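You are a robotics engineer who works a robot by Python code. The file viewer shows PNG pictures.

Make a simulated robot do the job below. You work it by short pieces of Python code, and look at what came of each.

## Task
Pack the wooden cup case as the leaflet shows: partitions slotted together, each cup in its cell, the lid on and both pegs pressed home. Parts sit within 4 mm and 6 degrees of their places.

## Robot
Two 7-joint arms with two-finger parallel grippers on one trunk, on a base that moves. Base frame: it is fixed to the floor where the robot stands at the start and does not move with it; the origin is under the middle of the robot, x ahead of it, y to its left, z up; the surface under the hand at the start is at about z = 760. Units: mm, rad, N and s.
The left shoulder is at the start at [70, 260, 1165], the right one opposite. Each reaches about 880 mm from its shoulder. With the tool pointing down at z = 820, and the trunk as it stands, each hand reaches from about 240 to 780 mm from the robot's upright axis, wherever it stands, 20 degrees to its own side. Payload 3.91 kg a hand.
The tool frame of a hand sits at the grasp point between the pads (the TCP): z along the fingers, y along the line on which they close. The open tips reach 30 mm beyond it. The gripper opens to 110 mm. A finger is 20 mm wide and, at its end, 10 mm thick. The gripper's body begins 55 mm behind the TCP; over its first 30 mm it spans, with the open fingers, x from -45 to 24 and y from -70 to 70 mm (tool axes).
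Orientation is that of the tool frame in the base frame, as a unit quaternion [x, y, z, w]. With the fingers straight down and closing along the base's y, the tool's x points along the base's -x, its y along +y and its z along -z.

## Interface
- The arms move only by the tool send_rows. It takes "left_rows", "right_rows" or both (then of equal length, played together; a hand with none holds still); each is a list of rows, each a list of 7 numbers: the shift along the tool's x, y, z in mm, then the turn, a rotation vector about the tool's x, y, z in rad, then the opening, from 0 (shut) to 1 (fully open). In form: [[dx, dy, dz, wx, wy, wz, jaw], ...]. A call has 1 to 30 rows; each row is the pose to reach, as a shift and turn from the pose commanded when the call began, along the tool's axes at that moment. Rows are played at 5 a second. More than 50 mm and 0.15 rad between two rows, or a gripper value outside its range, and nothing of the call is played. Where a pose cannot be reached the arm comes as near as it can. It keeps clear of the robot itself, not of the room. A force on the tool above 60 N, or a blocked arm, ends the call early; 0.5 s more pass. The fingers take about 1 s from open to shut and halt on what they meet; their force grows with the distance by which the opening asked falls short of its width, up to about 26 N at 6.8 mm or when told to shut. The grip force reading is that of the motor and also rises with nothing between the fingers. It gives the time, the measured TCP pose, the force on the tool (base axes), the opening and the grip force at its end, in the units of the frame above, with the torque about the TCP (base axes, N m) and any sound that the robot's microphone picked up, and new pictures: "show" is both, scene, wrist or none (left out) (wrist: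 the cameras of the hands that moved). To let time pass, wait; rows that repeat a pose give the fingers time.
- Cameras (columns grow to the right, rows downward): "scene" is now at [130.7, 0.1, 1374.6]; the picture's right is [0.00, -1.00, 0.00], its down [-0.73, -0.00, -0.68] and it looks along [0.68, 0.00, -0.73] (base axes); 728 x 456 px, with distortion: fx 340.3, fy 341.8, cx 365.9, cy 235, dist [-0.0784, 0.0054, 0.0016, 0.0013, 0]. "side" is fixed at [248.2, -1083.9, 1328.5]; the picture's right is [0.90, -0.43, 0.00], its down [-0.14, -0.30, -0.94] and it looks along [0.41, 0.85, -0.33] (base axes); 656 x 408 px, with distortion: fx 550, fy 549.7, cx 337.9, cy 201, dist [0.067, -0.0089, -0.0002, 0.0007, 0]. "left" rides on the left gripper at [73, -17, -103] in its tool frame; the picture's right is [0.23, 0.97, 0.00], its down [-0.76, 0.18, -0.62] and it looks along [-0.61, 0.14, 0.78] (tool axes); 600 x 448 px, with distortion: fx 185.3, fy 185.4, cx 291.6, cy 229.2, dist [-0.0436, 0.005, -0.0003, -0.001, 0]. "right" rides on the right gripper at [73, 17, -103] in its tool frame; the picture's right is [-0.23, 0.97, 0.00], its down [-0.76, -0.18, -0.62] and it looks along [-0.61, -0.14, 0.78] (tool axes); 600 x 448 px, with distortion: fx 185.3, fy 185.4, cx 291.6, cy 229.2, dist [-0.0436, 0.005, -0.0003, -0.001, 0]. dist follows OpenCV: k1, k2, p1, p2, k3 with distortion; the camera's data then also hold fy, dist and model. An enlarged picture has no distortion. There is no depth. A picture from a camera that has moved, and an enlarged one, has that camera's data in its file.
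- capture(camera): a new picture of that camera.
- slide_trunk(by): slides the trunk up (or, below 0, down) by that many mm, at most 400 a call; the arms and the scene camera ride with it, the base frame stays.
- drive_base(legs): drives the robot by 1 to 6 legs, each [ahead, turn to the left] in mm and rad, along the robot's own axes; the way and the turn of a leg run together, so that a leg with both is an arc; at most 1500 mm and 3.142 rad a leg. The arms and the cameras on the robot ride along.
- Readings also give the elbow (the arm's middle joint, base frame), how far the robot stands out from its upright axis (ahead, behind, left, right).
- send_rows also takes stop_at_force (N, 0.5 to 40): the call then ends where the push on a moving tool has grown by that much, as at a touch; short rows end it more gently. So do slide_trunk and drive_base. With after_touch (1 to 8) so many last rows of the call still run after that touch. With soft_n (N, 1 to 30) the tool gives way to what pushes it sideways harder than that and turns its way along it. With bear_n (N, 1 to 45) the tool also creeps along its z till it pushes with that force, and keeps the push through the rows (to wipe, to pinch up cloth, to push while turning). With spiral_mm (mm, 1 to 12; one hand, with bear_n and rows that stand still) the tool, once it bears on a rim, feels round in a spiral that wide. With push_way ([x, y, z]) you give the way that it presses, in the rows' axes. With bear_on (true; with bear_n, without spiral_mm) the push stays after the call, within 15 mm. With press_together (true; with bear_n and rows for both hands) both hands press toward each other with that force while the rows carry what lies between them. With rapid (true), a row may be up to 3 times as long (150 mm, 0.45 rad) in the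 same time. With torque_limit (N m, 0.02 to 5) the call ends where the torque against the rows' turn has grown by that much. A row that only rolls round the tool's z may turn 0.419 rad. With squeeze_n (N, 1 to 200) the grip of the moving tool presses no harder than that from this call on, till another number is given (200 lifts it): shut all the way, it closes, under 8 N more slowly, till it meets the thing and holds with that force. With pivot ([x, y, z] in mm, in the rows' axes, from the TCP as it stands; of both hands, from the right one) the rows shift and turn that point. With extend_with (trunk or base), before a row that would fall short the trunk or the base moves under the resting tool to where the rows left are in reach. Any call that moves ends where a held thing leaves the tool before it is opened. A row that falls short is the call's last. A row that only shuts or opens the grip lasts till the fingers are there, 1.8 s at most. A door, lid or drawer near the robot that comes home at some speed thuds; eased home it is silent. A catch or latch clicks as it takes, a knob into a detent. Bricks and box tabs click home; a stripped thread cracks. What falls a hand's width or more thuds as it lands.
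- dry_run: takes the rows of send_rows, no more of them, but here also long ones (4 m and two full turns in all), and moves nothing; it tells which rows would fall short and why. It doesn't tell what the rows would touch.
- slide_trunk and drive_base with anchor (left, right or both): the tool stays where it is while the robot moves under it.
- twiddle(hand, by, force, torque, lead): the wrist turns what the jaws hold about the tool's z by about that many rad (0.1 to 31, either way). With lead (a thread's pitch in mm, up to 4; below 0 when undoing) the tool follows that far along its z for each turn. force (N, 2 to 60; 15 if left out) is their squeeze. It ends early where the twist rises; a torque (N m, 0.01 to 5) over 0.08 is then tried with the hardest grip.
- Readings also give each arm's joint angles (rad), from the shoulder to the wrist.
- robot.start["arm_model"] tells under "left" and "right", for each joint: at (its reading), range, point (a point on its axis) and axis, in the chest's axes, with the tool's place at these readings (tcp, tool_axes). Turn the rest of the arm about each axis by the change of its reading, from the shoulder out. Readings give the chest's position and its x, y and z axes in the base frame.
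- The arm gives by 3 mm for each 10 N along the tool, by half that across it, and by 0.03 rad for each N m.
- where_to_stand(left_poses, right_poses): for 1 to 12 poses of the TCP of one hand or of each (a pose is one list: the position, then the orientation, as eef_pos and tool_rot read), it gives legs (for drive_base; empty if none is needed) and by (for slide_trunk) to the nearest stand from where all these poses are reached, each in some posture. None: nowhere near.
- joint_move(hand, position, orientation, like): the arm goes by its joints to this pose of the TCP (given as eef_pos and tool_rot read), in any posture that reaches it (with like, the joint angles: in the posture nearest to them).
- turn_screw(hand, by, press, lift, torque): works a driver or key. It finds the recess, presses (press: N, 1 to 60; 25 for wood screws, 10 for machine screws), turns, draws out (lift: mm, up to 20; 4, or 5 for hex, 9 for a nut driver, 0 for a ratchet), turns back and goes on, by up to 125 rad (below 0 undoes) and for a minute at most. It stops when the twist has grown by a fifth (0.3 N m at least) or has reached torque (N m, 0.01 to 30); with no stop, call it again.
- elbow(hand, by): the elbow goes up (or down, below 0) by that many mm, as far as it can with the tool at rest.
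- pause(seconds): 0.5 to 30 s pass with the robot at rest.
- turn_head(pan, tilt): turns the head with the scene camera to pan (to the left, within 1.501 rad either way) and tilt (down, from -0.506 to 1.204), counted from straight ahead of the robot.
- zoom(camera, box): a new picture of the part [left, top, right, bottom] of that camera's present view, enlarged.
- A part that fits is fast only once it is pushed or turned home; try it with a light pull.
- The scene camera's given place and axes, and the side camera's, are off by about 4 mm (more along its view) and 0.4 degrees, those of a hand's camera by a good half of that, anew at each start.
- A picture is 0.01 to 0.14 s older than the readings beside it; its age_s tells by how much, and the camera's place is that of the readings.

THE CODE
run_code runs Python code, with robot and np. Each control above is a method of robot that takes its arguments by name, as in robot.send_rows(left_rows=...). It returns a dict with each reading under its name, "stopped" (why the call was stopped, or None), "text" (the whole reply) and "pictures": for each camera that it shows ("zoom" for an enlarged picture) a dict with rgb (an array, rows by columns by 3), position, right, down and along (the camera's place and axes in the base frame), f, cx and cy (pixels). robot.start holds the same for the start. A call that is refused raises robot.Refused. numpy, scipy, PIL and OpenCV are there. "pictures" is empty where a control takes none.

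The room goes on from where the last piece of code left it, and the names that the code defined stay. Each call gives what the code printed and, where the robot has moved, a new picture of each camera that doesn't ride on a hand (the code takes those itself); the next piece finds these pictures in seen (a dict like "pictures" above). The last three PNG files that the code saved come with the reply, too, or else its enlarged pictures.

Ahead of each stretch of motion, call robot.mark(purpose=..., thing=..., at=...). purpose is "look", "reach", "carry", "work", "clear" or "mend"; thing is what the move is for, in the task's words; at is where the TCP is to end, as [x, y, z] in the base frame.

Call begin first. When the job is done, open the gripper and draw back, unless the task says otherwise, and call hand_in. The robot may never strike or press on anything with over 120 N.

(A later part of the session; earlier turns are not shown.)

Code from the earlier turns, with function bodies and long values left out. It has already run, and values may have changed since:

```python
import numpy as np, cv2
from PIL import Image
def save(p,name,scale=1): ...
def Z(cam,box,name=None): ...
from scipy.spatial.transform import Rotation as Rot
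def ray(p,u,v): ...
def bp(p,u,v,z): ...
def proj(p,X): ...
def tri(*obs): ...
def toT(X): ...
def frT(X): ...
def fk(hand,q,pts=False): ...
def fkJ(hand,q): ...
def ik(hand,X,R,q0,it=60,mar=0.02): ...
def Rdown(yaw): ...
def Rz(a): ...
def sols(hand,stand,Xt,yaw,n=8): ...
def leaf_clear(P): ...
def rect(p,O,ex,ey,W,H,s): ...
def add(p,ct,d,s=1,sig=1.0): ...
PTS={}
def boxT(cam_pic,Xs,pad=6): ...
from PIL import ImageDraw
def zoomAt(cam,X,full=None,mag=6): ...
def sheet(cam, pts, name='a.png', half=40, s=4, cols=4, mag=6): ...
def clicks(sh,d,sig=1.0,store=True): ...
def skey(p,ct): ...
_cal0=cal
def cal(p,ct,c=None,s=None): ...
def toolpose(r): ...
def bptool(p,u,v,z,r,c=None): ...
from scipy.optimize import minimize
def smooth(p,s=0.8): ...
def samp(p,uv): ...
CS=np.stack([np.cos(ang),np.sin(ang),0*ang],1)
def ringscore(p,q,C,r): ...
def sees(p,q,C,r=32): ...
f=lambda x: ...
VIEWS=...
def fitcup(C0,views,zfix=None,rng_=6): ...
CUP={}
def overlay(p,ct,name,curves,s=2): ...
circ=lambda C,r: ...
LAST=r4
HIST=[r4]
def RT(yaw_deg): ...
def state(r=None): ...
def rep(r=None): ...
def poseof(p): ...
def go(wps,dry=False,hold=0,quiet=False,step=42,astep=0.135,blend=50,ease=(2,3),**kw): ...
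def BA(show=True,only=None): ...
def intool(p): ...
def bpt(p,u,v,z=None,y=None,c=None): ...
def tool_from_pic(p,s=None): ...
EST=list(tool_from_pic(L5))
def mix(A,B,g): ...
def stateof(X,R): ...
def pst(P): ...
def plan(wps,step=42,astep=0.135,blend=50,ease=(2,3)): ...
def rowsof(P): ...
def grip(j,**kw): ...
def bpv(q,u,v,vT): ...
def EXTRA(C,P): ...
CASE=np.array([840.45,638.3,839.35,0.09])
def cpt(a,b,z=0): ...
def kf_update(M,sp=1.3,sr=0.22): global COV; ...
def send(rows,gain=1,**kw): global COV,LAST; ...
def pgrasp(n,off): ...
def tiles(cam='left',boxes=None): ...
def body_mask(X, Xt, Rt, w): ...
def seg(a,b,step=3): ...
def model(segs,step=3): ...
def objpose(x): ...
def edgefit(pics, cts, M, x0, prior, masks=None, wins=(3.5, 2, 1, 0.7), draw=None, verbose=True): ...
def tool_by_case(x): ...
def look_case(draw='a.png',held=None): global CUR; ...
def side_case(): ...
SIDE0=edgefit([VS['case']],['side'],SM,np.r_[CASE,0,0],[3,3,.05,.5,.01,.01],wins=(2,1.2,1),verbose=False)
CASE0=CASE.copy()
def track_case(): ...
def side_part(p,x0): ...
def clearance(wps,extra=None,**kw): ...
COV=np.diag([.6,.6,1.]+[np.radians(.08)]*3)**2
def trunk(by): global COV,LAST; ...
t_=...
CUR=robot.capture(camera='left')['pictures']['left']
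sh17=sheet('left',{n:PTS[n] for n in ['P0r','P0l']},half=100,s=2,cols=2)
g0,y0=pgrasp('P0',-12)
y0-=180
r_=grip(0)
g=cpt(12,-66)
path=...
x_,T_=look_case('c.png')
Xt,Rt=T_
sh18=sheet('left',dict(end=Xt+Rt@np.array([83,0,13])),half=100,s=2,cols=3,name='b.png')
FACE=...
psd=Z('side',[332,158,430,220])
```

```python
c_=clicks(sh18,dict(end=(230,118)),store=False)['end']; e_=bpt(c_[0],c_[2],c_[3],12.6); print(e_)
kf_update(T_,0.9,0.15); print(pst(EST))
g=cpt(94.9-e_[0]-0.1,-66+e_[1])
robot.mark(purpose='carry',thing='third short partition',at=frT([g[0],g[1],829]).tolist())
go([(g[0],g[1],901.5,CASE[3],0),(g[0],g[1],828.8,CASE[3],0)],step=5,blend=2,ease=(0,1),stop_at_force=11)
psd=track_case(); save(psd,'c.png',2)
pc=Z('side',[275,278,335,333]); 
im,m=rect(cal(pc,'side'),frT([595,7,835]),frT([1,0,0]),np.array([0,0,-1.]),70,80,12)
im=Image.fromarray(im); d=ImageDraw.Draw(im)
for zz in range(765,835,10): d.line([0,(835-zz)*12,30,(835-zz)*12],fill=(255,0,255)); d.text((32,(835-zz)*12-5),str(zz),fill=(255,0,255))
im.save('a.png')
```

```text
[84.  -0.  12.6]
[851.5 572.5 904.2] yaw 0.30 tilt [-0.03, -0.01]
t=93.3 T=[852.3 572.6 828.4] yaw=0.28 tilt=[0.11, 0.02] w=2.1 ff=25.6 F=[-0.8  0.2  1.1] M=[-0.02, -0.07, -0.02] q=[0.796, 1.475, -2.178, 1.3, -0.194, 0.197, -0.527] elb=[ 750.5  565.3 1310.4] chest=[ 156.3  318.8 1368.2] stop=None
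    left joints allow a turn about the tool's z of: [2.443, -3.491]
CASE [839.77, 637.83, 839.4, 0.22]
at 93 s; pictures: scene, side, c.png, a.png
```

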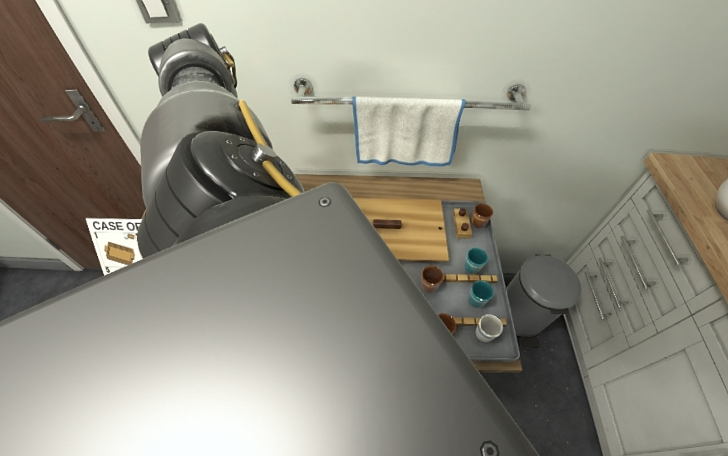

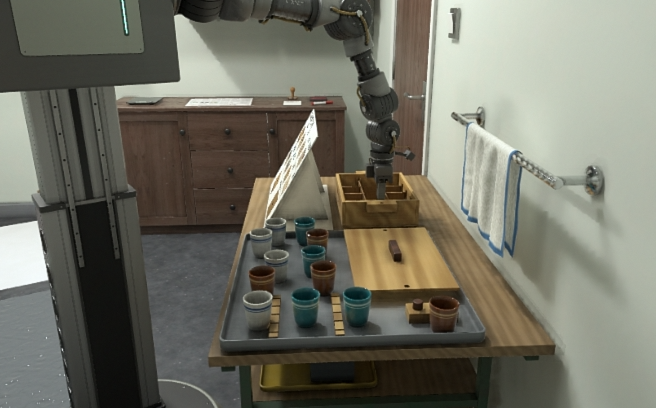

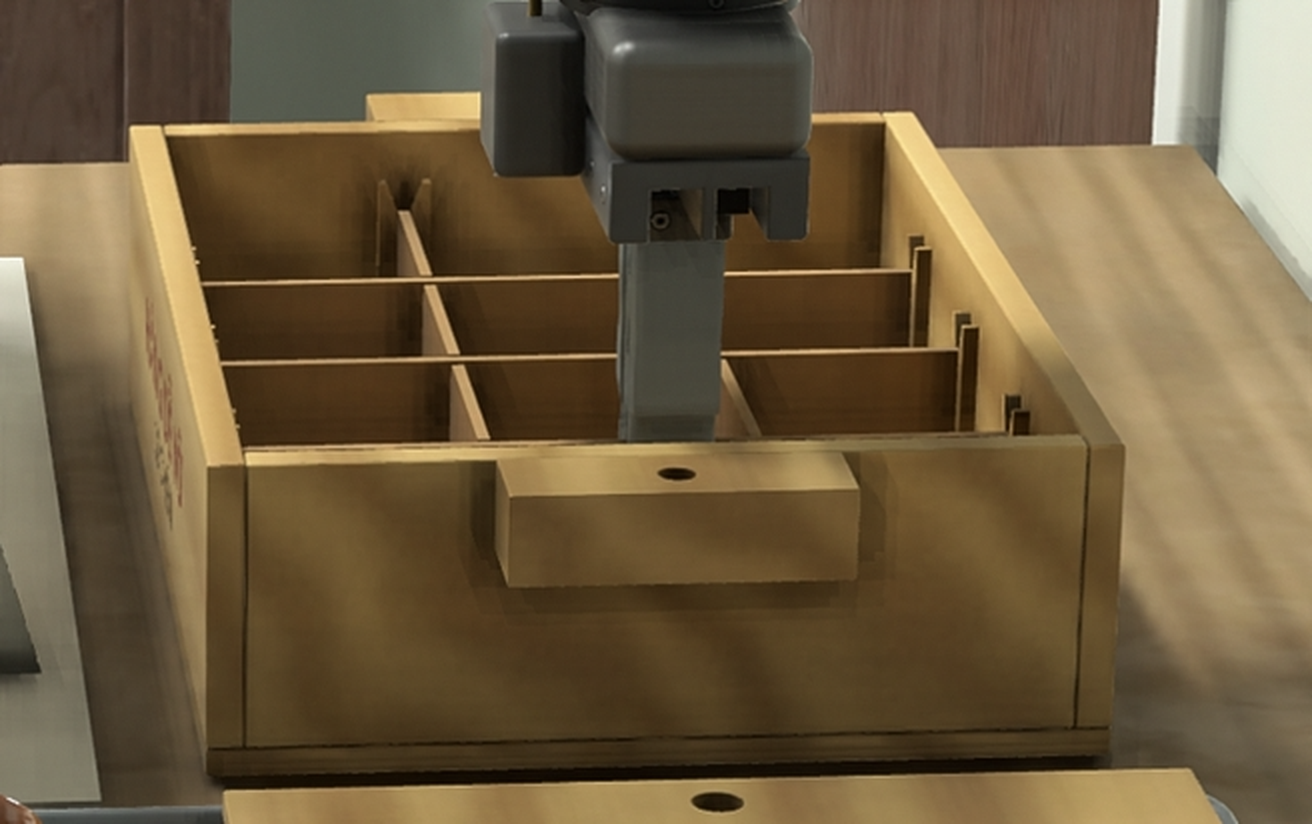

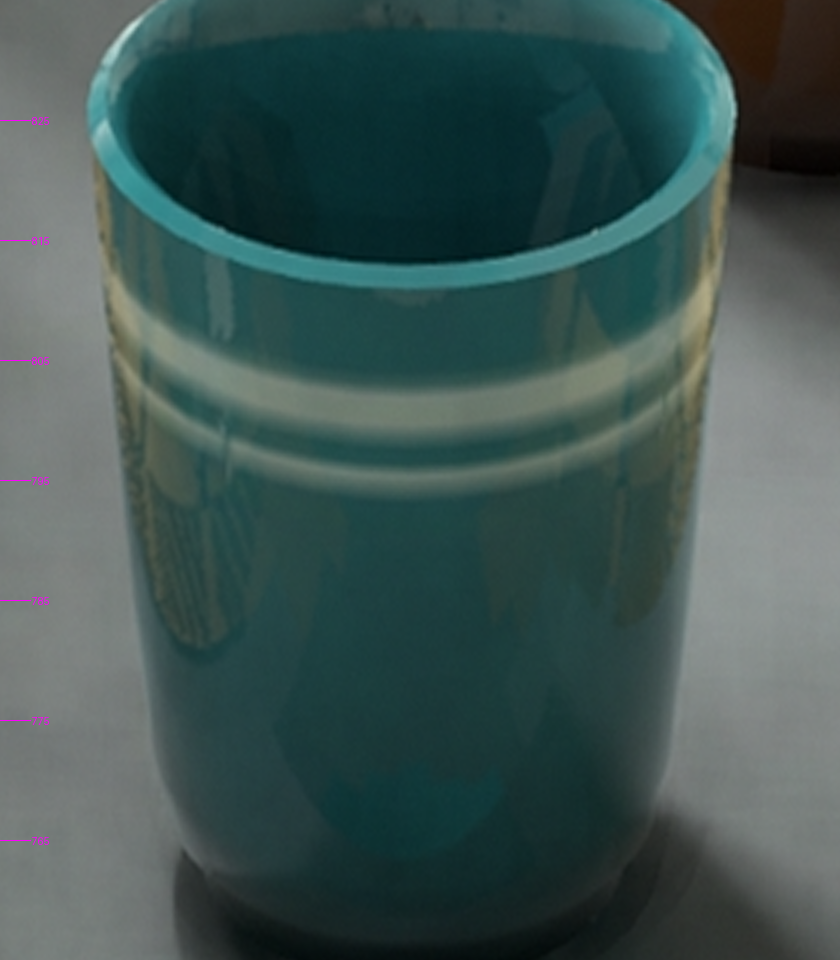

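```python
for k in CUP:
    C,s_,n=fitcup(CUP[k]+frT([2,0,0]),VIEWS,rng_=2); CUP[k]=C; print(k,toT(C),round(s_,2),n)
RIM=float(np.mean([c[2] for c in CUP.values()])); print(RIM)
LEAN=5.8; DEPTH=10.5
def pinch(C,dirdeg,side,jaw,dz=0,lean=LEAN,rad=26.3,tang=0):
    # C: rim centre (table frame); dirdeg: from the cup's axis to the fingers; side=+1: cup on the tool's +y
    d=np.array([np.cos(np.radians(dirdeg)),np.sin(np.radians(dirdeg))]); yaw=(dirdeg-90*side+180)%360-180
    xd=np.array([np.cos(np.radians(yaw)),np.sin(np.radians(yaw))]); P=np.array(C[:2])+d*rad+xd*tang
    return (P[0],P[1],C[2]-DEPTH+29.85+dz,yaw,jaw,-lean*d[0],-lean*d[1])
def cupC(k): c=toT(CUP[k]); return np.array([c[0],c[1],RIM])
def cell(a,b): c=cpt(66*a,b); return np.array([c[0],c[1],RIM+4.6])
def via(a,b,u=815,v=410,z=None,t=.6):
    p=np.array(a)*(1-t)+np.array(b)*t; p[0]=u;p[1]=v
    if z: p[2]=z
    return tuple(p)
JOBS=[('b1',1,99,225,-1,225),('w3',1,33,225,-1,225),('w4',1,-33,135,1,135),('b4',1,-99,135,1,135)]
X_,y_,t_=stateof(*EST)
for k,a,b,dp,side,dk in JOBS:
    w=[(X_[0],X_[1],910,y_,.13),(815,410,1000,0,.2)]+[pinch(cupC(k)+[0,0,75],dk,side,.2,dz) for dz in (60,0,92)]
    e=[pinch(cell(a,b)+[0,0,75],dp,side,0,dz) for dz in (88,0)]
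    print(k,np.round(w[3],1),end=' '); go(w+[via(w[-1],e[0])]+e,dry=True,blend=15)
```

```text
t1 [629.3 392.1 828.2] 2.65 6
w1 [556.3 391.  827.9] 2.9 5
w2 [524.  322.2 827.9] 2.99 5
b1 [660.3 310.2 827.2] 2.36 10
t2 [648.5 210.  827.1] 2.61 10
w3 [567.4 190.1 826.3] 2.75 8
b2 [652.5  99.7 826.7] 2.47 10
b3 [541.1 109.5 826.2] 2.7 7
w4 [540.9   0.9 826.3] 3.22 5
t3 [629.6   6.6 826.3] 3.06 6
t4 [727.1   3.6 826.6] 2.42 7
b4 [882.1 -40.  826.9] 2.7 3
826.9731823639495
b1 [641.7 291.6 921.3 -45.    0.2   4.1   4.1] 33 rows: every row is in reach
w3 [548.8 171.5 921.3 -45.    0.2   4.1   4.1] 37 rows: every row is in reach
w4 [522.3  19.5 921.3  45.    0.2   4.1  -4.1] 43 rows: every row is in reach
b4 [863.5 -21.4 921.3  45.    0.2   4.1  -4.1] 39 rows: every row is in reach
at 93 s; pictures: scene, side
```

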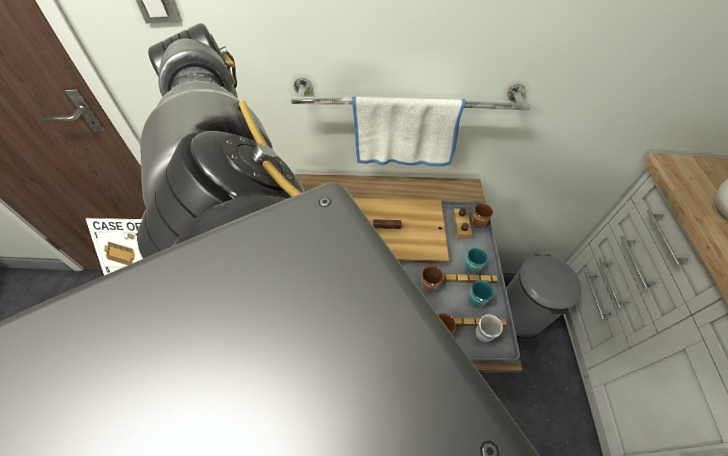

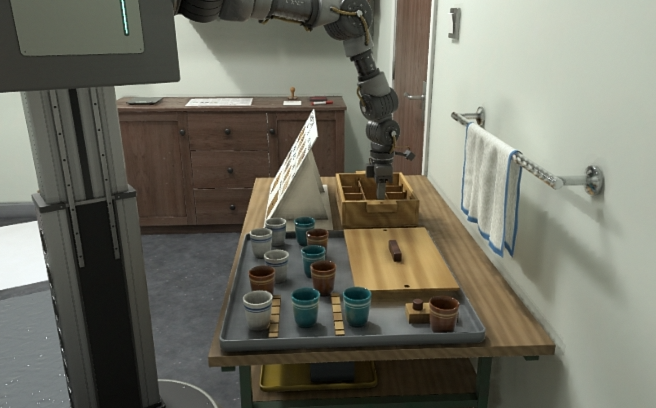

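```python
import io,contextlib
def dry(w,**kw):
    with contextlib.redirect_stdout(io.StringIO()): t=go(w,dry=True,**kw)
    return 'ok' if 'every row' in t else t[t.find('row'):][:110]
JOBS=[('b1',1,99,225,-1,225),('w3',1,33,225,-1,225),('w4',1,-33,135,1,135),('b4',1,-99,135,1,135),
      ('t3',0,99,225,-1,225),('b2',0,33,225,-1,225),('b3',0,-33,225,-1,250),('t4',0,-99,135,1,135),
      ('w1',-1,99,315,-1,300),('t2',-1,33,315,-1,315),('t1',-1,-33,315,-1,300),('w2',-1,-99,45,1,20)]
for k,a,b,dp,side,dk in JOBS:
    out=[]
    for off in (0,40,75):
        w=[(X_[0],X_[1],910+off,y_,.13),(815,380,915+off,0,.2)]+[pinch(cupC(k)+[0,0,off],dk,side,.2,dz) for dz in (50,0,92)]
        e=[pinch(cell(a,b)+[0,0,off],dp,side,0,dz) for dz in (88,0)]
        out.append(dry(w+[via(w[-1],e[0],v=380)]+e,blend=15))
    print(k,out)
for off in (0,40,75):
    print('peg',dry([(X_[0],X_[1],910+off,y_,.13),(880,15,900+off,45,.3),(880,15,822+off,45,.3),(840,400,920+off,0,0),(840,791,920+off,0,0),(840,791,870+off,0,0)],blend=15))
```

```text
b1 ['ok', 'ok', 'ok']
w3 ['ok', 'ok', 'ok']
w4 ['ok', 'ok', 'ok']
b4 ['ok', 'ok', 'ok']
t3 ['ok', 'ok', 'ok']
b2 ['ok', 'ok', 'ok']
b3 ['ok', 'ok', 'ok']
t4 ['ok', 'ok', 'ok']
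w1 ['ok', 'row 15 (row 15: joint 4 at its end (1 is at the shoulder); short by 9.0 mm and 0.0 rad; another posture of the', 'row 13, 15, 16 (row 13: joint 4 at its end (1 is at the shoulder); short by 17.0 mm and 0.035 rad; another pos']
t2 ['ok', 'ok', 'ok']
t1 ['ok', 'ok', 'ok']
w2 ['ok', 'row 18 (row 18: joint 3, 4 at its end (1 is at the shoulder); short by 31.0 mm and 0.017 rad; another posture ', 'row 17, 18, 19 (row 17: joint 3, 4 at its end (1 is at the shoulder); short by 20.0 mm and 0.0 rad; another po']
peg ok
peg ok
peg ok
at 93 s; pictures: scene, side
```

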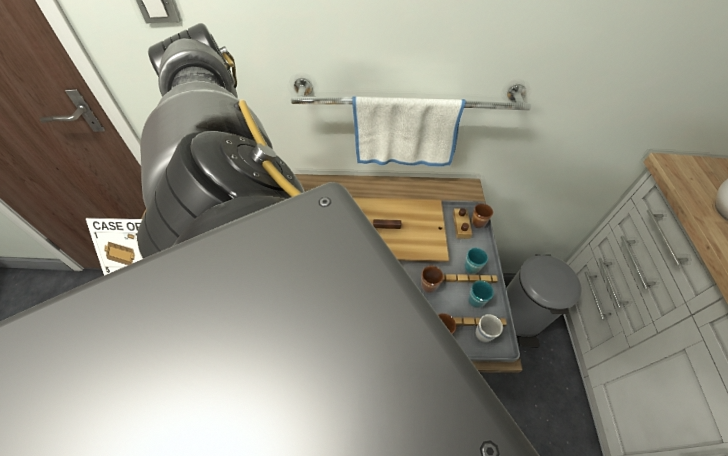

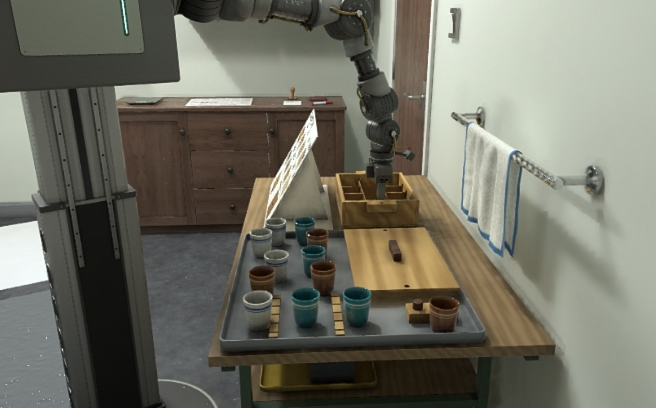

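```python
robot.mark(purpose='clear',thing='third short partition',at=frT([851,572,900]).tolist())
grip(0.14)
k='b1'; G=pinch(cupC(k),225,-1,.2)
robot.mark(purpose='reach',thing='brown cup',at=frT(G[:3]).tolist())
X_,y_,t_=stateof(*EST)
w=[(X_[0],X_[1],905,y_,.14),(800,385,912,-20,.2,2,2),pinch(cupC(k),225,-1,.2,60),pinch(cupC(k),225,-1,.2,20)]
assert clearance(w,blend=[25,90,25])>25
go(w,blend=[25,90,25],ease=(2,4))
def cup_zoom(C,r=36):
    full=robot.capture(camera='left')['pictures']['left']; uv=proj(cal(full,'left'),frT(C)+CS*r); lo=np.maximum(uv.min(0),0); hi=np.minimum(uv.max(0),[599,447])
    return Z('left',[*lo,*hi])
def ringscore2(p,q,C,r,R,mask):
    D=CS@R.T; a=samp(p,proj(q,C+D*(r-.3)));b=samp(p,proj(q,C+D*(r+.3)))
    return np.sum(np.minimum(np.linalg.norm(a-b,axis=1),1.5)*mask)/max(1,mask.sum())
def cup_in_tool(C,free='xy',name=None,Rc=np.eye(3),rng_=4):
    # fits the rim in the tool frame; C: expected centre (table frame) given EST
    p=cup_zoom(C); q=_cal0(intool(p),'left'); Xt,Rt=EST; c0=Rt.T@(frT(C)-Xt); R0=Rt.T@Rc; w=LAST['left_gripper_width']
    mask=body_mask(c0+CS@R0.T*25.5,np.zeros(3),np.eye(3),w)&~((np.abs((c0+CS@R0.T*25.5)[:,0])<12)&(np.abs((c0+CS@R0.T*25.5)[:,1])<8))
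    def un(x): return c0+R0@x[:3],R0@Rot.from_rotvec(np.r_[x[3:5],0]*0.03).as_matrix()
    def sc(x):
        c,R=un(x); return ringscore2(p,q,c,24.1,R,mask)+ringscore2(p,q,c,27.1,R,mask)
    g=np.arange(-rng_,rng_+.1,.7); _,a,b=max((sc(np.array([a,b,0,0,0.])),a,b) for a in g for b in g); x=np.array([a,b,0,0,0.])
    n={'xy':2,'xyz':3,'all':5}[free]
    for rep_ in range(2):
        o=minimize(lambda y:-sc(x+np.r_[y,np.zeros(5-n)]),np.zeros(n),method='Nelder-Mead',options=dict(initial_simplex=np.vstack([np.zeros(n),np.eye(n)*0.6]),xatol=.02,fatol=1e-4,maxiter=1500)); x=x+np.r_[o.x,np.zeros(5-n)]
    c,R=un(x)
    if name:
        im=Image.fromarray(np.asarray(p['rgb']).astype(np.uint8)); d=ImageDraw.Draw(im)
        for r_ in (24.1,27.1):
            for (u,v),m in zip(proj(q,c+CS@R.T*r_),mask):
                if m: d.point((u,v),fill=(255,0,255)); d.point((u+1,v),fill=(255,0,255))
        im.save(name)
    W=toT(Xt+Rt@c); print('cup',free,'in tool',c,'-> table',W,'off',W-np.array(C),'tilt',np.degrees(toT(Rt@R[:,2])[:2]),'score',round(-o.fun,2))
    return c,R,W,-o.fun
cup_in_tool(cupC(k),'xy','a.png'); cup_in_tool(cupC(k),'xyz')
save(robot.capture(camera='left')['pictures']['left'],'b.png',2)
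```

```text
t=94.1 T=[852.4 572.7 828.2] yaw=0.28 tilt=[0.11, 0.02] w=15.8 ff=0.1 F=[-0.8 -0.9  0. ] M=[0.01, -0.02, 0.0] q=[0.798, 1.475, -2.178, 1.3, -0.194, 0.197, -0.527] elb=[ 750.5  565.3 1310.4] chest=[ 156.5  319.  1368.2] stop=None
    left joints allow a turn about the tool's z of: [2.443, -3.491]
clear: leaflet 75 towel 57
t=97.6 T=[642.7 291.6 865.6] yaw=-44.94 tilt=[3.8, 4.24] w=21.8 ff=0.0 F=[-0.3  0.4  0.7] M=[-0.0, -0.02, -0.03] q=[0.97, 1.077, -1.834, 2.079, -1.061, -0.651, -0.429] elb=[ 771.7  422.1 1249.1] chest=[ 156.   318.9 1369.3] stop=None
    left joints allow a turn about the tool's z of: [2.618, -3.316]
cup xy in tool [  0.1 -23.3  41.8] -> table [661.3 310.9 827. ] off [1.  0.7 0. ] tilt [ 0. -0.] score 2.74
cup xyz in tool [  0.  -23.2  42. ] -> table [661.2 310.9 826.8] off [ 0.9  0.7 -0.2] tilt [ 0. -0.] score 2.76
at 98 s; pictures: scene, side, a.png, b.png
```

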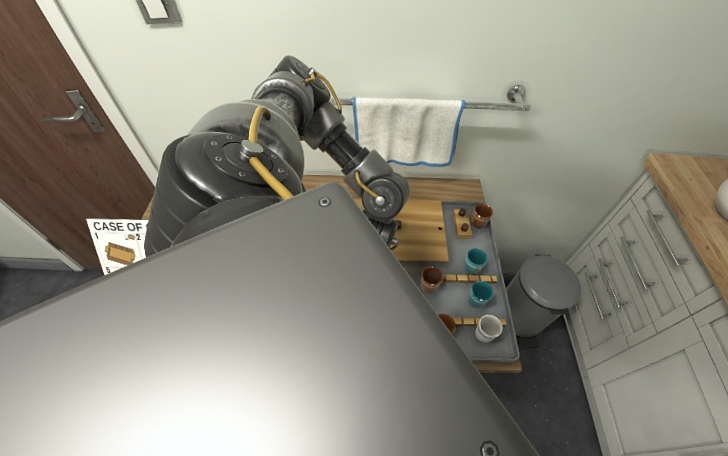

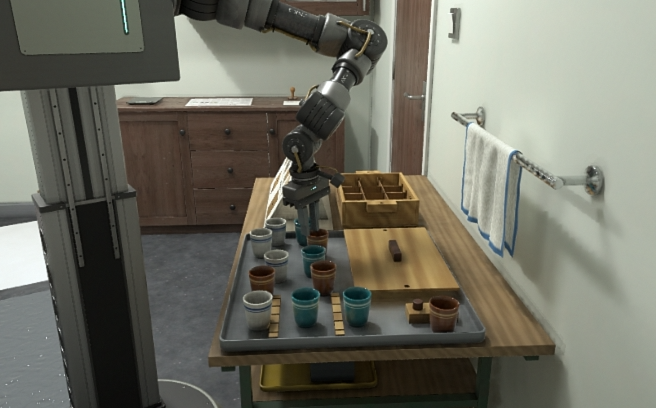

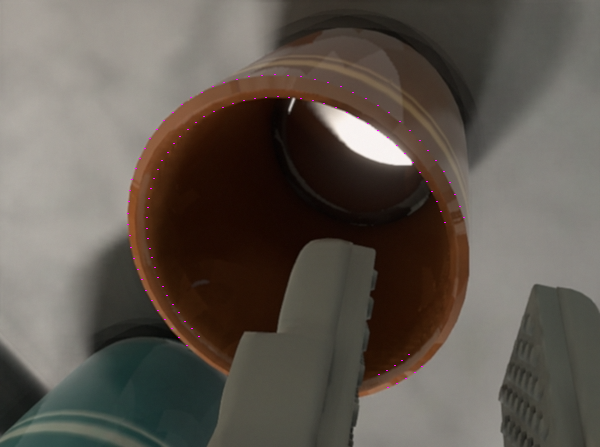

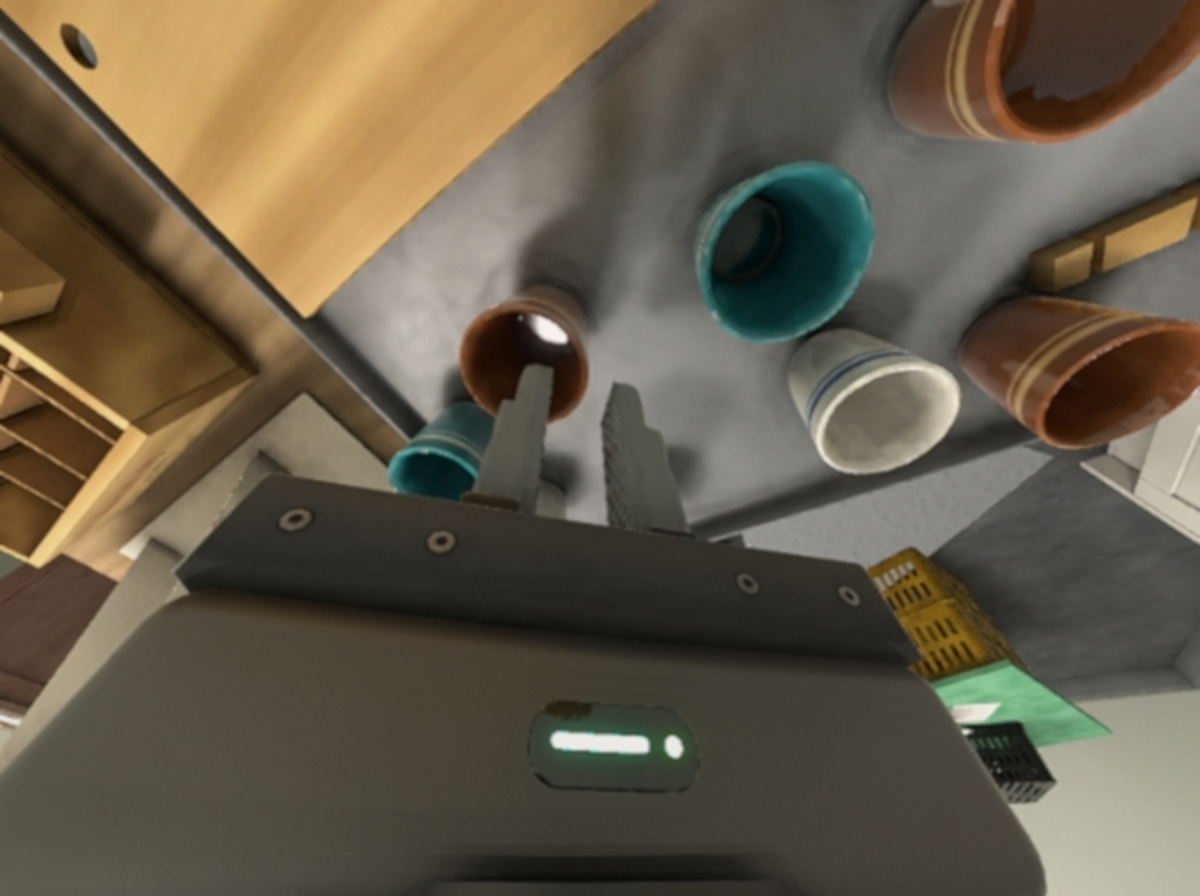

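```python
C=cupC(k)+[0.7,0.5,0]
go([pinch(C,225,-1,.17)],step=10,ease=(1,2))
cup_in_tool(C,'all')
grip(0)
cin=cup_in_tool(C,'all','a.png')
ps_=zoomAt('side',frT(C-[0,0,15])); save(ps_,'b.png',2)
```

```text
t=98.9 T=[642.5 290.5 845.3] yaw=-45.12 tilt=[4.36, 4.12] w=18.8 ff=0.1 F=[0.5 0.1 0.9] M=[-0.0, 0.01, 0.0] q=[0.941, 1.052, -1.864, 2.019, -0.983, -0.668, -0.482] elb=[ 768.   417.2 1237.8] chest=[ 155.5  319.  1371. ] stop=None
    left joints allow a turn about the tool's z of: [2.618, -3.491]
cup all in tool [  0.6 -24.8  21.8] -> table [661.9 310.5 827. ] off [ 0.8 -0.2  0. ] tilt [ 0.  -0.3] score 2.57
t=99.6 T=[642.8 290.5 845.2] yaw=-45.12 tilt=[4.36, 4.12] w=5.1 ff=26.2 F=[ 0.1  0.2 -0.2] M=[0.04, 0.01, 0.02] q=[0.942, 1.052, -1.866, 2.018, -0.983, -0.668, -0.483] elb=[ 768.   417.2 1237.8] chest=[ 155.5  319.  1371. ] stop=None
    left joints allow a turn about the tool's z of: [2.618, -3.491]
cup all in tool [ -0.8 -24.2  22.2] -> table [660.5 311.1 826.5] off [-0.6  0.4 -0.4] tilt [ 0.2 -0.8] score 2.53
at 100 s; pictures: scene, side, a.png, b.png
```

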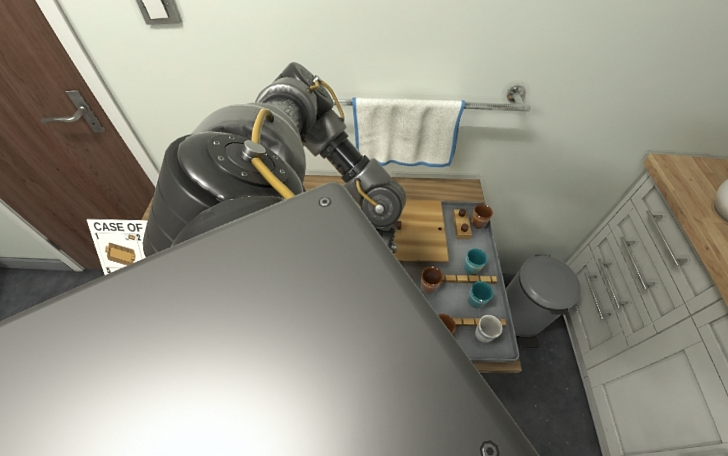

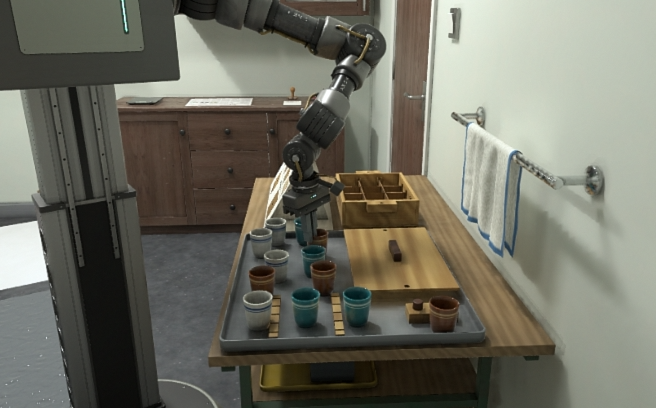

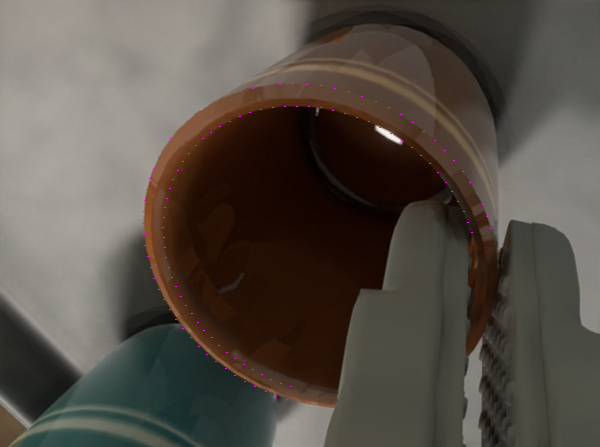

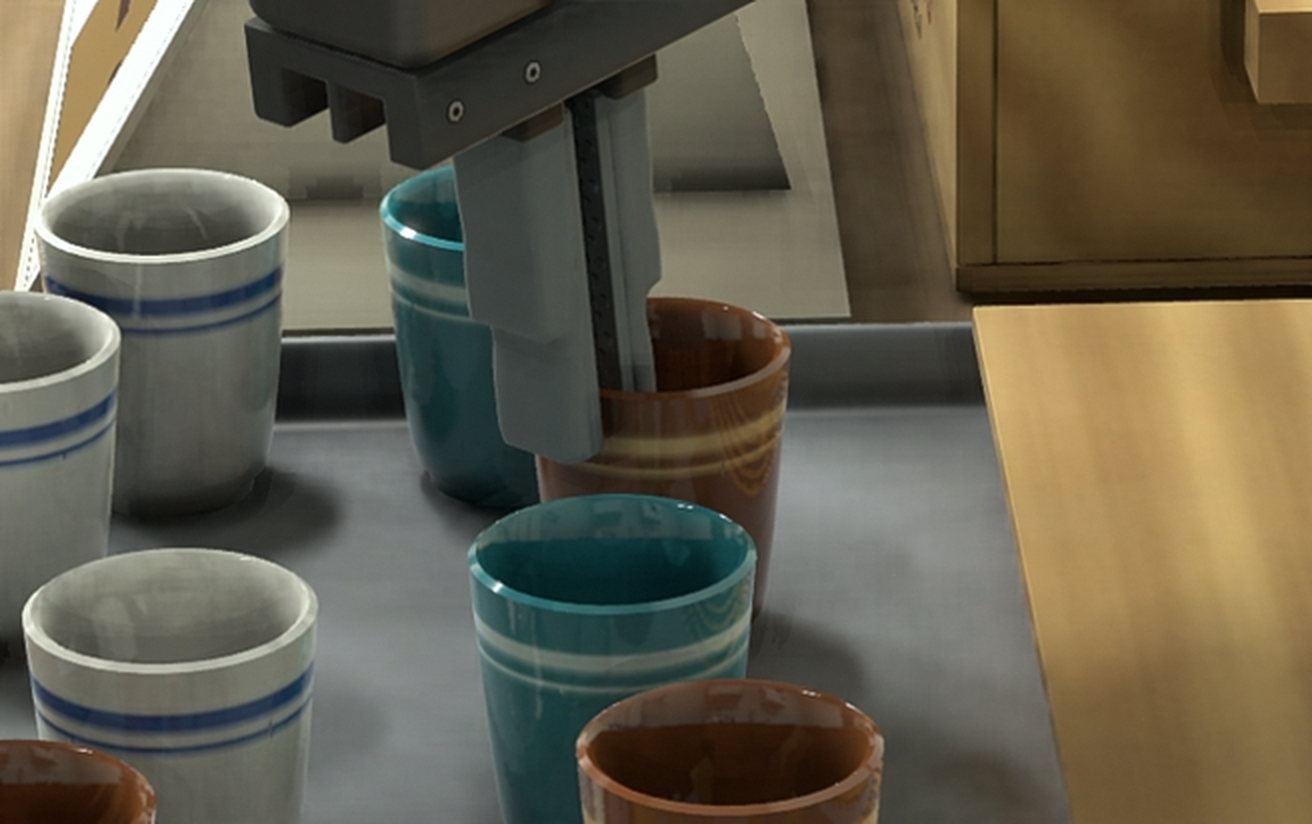

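```python
T=cell(1,99); E=pinch(T,225,-1,0)
robot.mark(purpose='carry',thing='brown cup',at=frT(E[:3]).tolist())
a=pinch(C,225,-1,0,97); e=pinch(T,225,-1,0,90)
w=[a,via(a,e,u=800,v=385),e,pinch(T,225,-1,0,76)]
assert clearance(w,blend=[20,90,12])>25
go(w,blend=[20,90,12],ease=(2,4))
x_,T_=look_case('c.png'); kf_update(T_,1.0,0.15)
cin=cup_in_tool(T+[0,0,76],'all','a.png')
ps_=zoomAt('side',frT(T+[0,0,45])); q_=cal(ps_,'side')
Cw=T_[0]+T_[1]@cin[0]
overlay(ps_,'side','b.png',[circ(Cw,27.1),circ(Cw-[0,0,51],21.8)])
```

```text
clear: leaflet 69 towel 61
t=103.7 T=[888.9 718.9 929.5] yaw=-45.05 tilt=[4.0, 4.08] w=5.1 ff=25.8 F=[-0.9  0.5 -0.3] M=[-0.0, -0.02, 0.01] q=[1.04, 1.735, -2.356, 1.159, -0.291, 0.379, -1.592] elb=[ 713.1  631.2 1367.9] chest=[ 155.3  318.9 1368.1] stop=None
    left joints allow a turn about the tool's z of: [1.571, -6.283]
fit [841.2, 636.89, 839.01, 0.22, -0.02, -0.01] sd [0.07, 0.27, 0.21, 0.06, 0.12, 0.1] n 520 med|r| 0.08
tool by case [887.6 718.  928.4] yaw -44.98 tilt [4.1, 4.05] | EST [887.1 718.5 927.3] yaw -45.01 tilt [4.1, 4.11]
cup all in tool [ -0.5 -24.3  22. ] -> table [905.5 737.5 908.2] off [0.1 0.4 0.6] tilt [0.4 0.3] score 2.54
at 104 s; pictures: scene, side, c.png, a.png, b.png
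```

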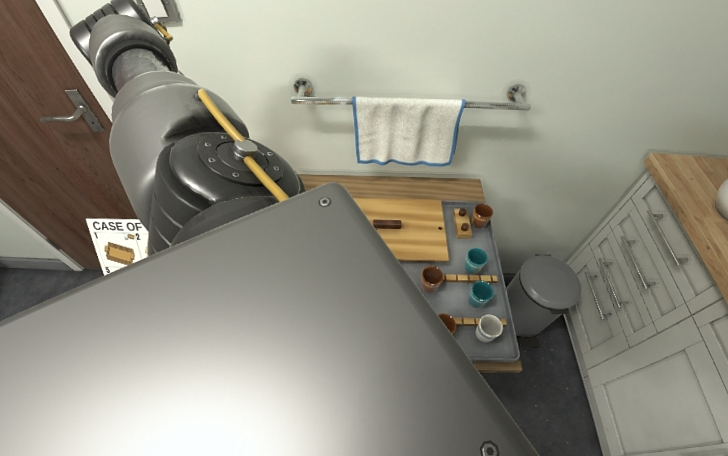

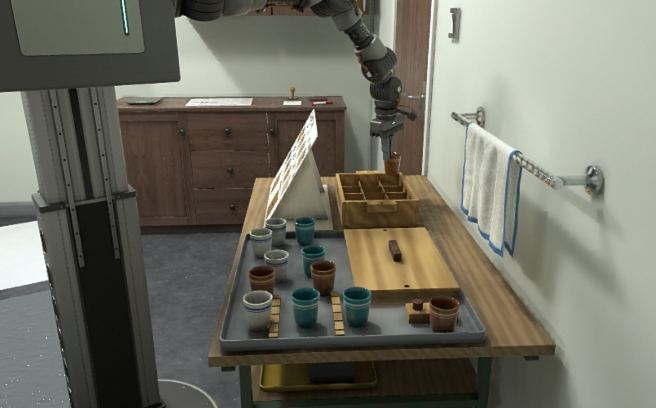

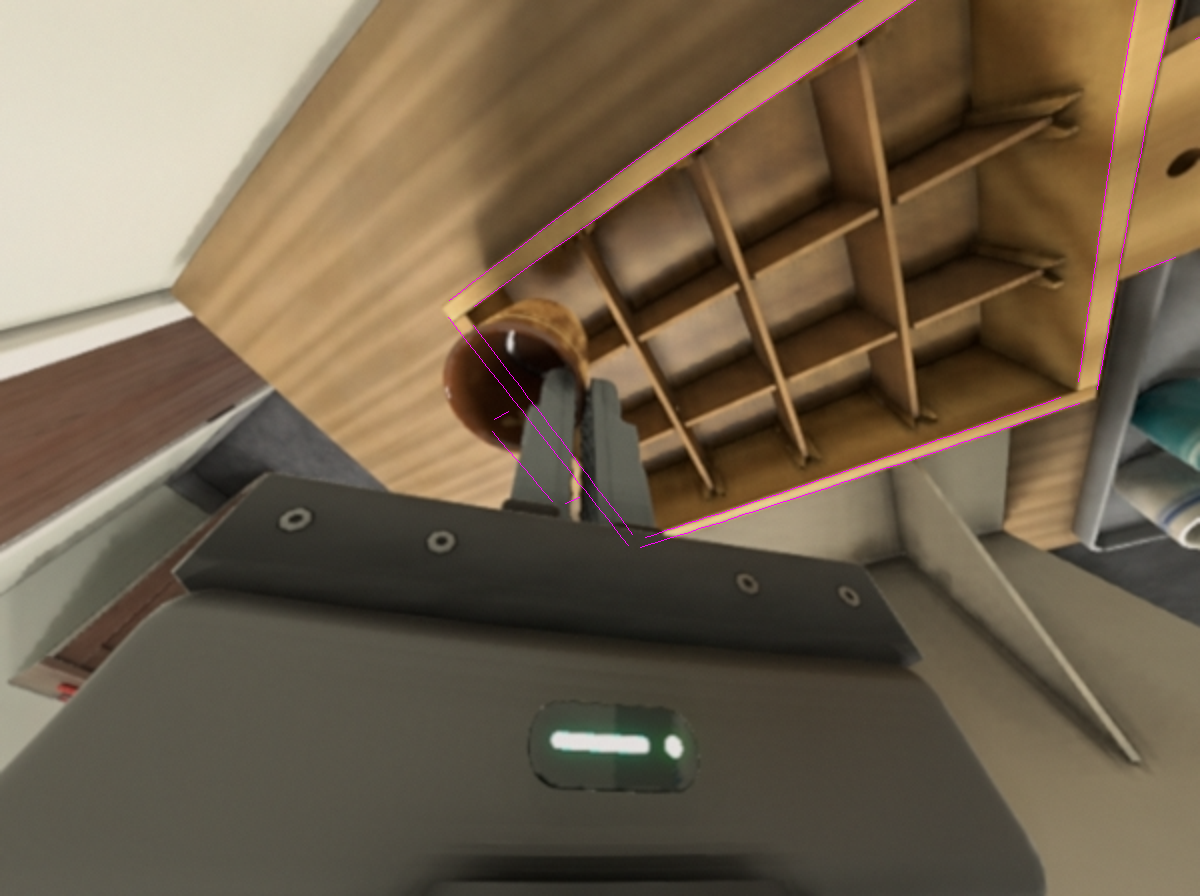

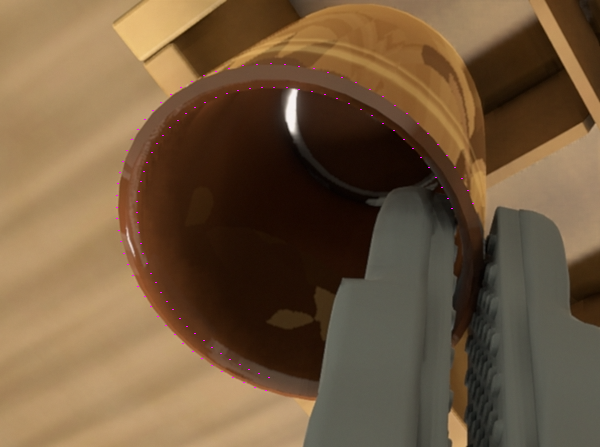

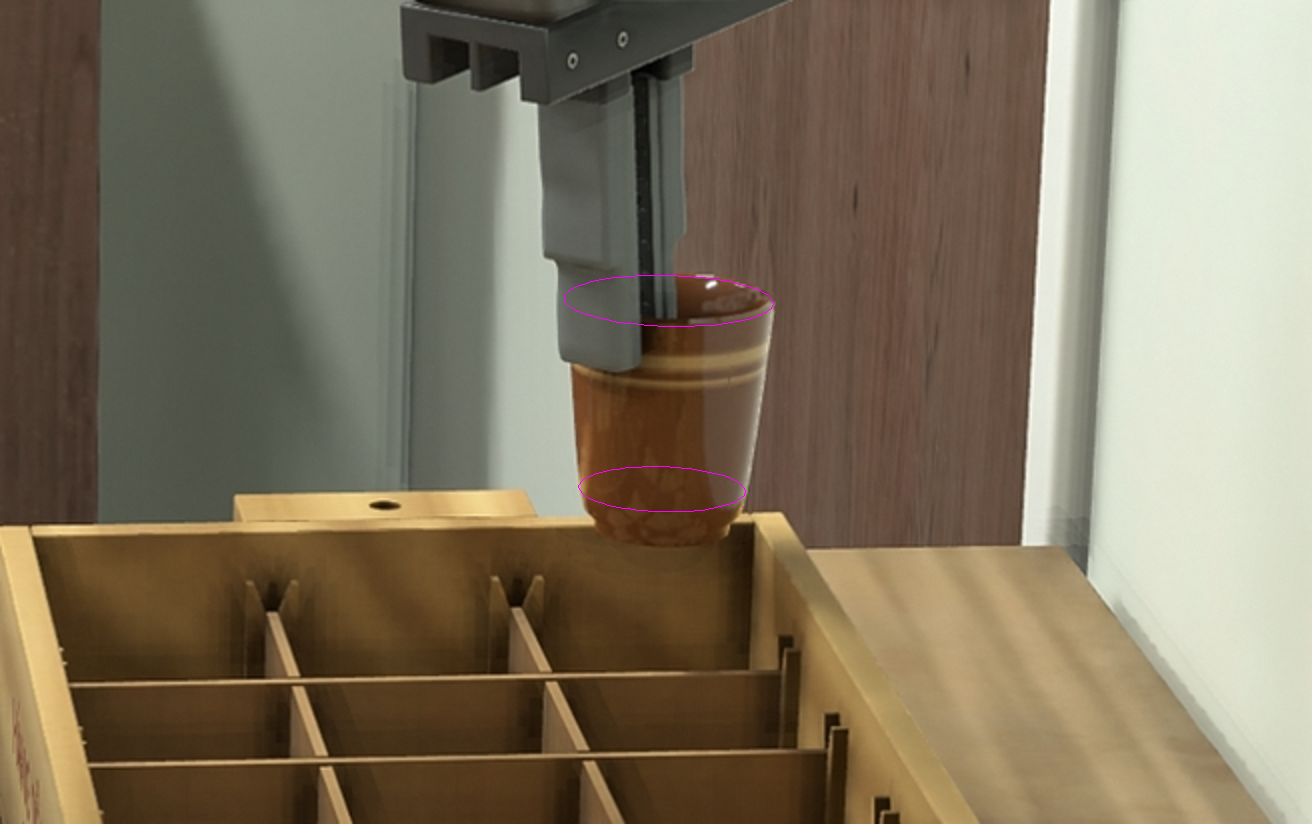

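```python
def place_pose(T,dirdeg,side,c,jaw=0,dz=0):
    p=list(pinch(T,dirdeg,side,jaw)); _,R=poseof(p); p[:3]=np.array(T)-toT(R@c)+[0,0,dz]; return tuple(p)
c=cin[0]
go([place_pose(T,225,-1,c,0,7)],step=22,ease=(1,2),quiet=True)
go([place_pose(T,225,-1,c,0,-1.0)],step=3,ease=(0,1),stop_at_force=5)
cup_in_tool(T,'all')
x_,T_=look_case('c.png')
ps_=zoomAt('side',frT(T)); save(ps_,'b.png',2)
```

```text
(pose estimate reset)
t=106.7 T=[888.3 718.  850.2] yaw=-45.05 tilt=[4.0, 4.08] w=5.1 ff=26.0 F=[ 0.9 -0.3 -1. ] M=[-0.0, 0.03, -0.02] q=[0.394, 1.414, -2.286, 0.902, 0.304, 0.4, -1.077] elb=[ 737.5  577.5 1286.8] chest=[ 156.6  319.9 1370.5] stop=stopped in row 4 (left hand): the force on the tool changed by as much as was asked; the commanded pose now lies on the row's line, as far along as the tool got
    left joints allow a turn about the tool's z of: [1.92, -4.363] | stopped in row 4 (left hand): the force on the tool changed by as much as was asked; the commanded pose now lies on the row's line, as far along as the tool got
cup all in tool [ -0.1 -24.   20.8] -> table [906.6 736.4 831.9] off [ 1.2 -0.6  0.3] tilt [-0.   0.4] score 2.49
fit [840.57, 636.68, 838.49, 0.22, -0.04, -0.01] sd [0.12, 0.85, 0.43, 0.1, 0.2, 0.21] n 240 med|r| 0.04
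tool by case [886.1 719.2 850.5] yaw -44.99 tilt [4.08, 3.88] | EST [888.3 718.  850.2] yaw -45.05 tilt [4.0, 4.08]
at 107 s; pictures: scene, side, c.png, b.png
```

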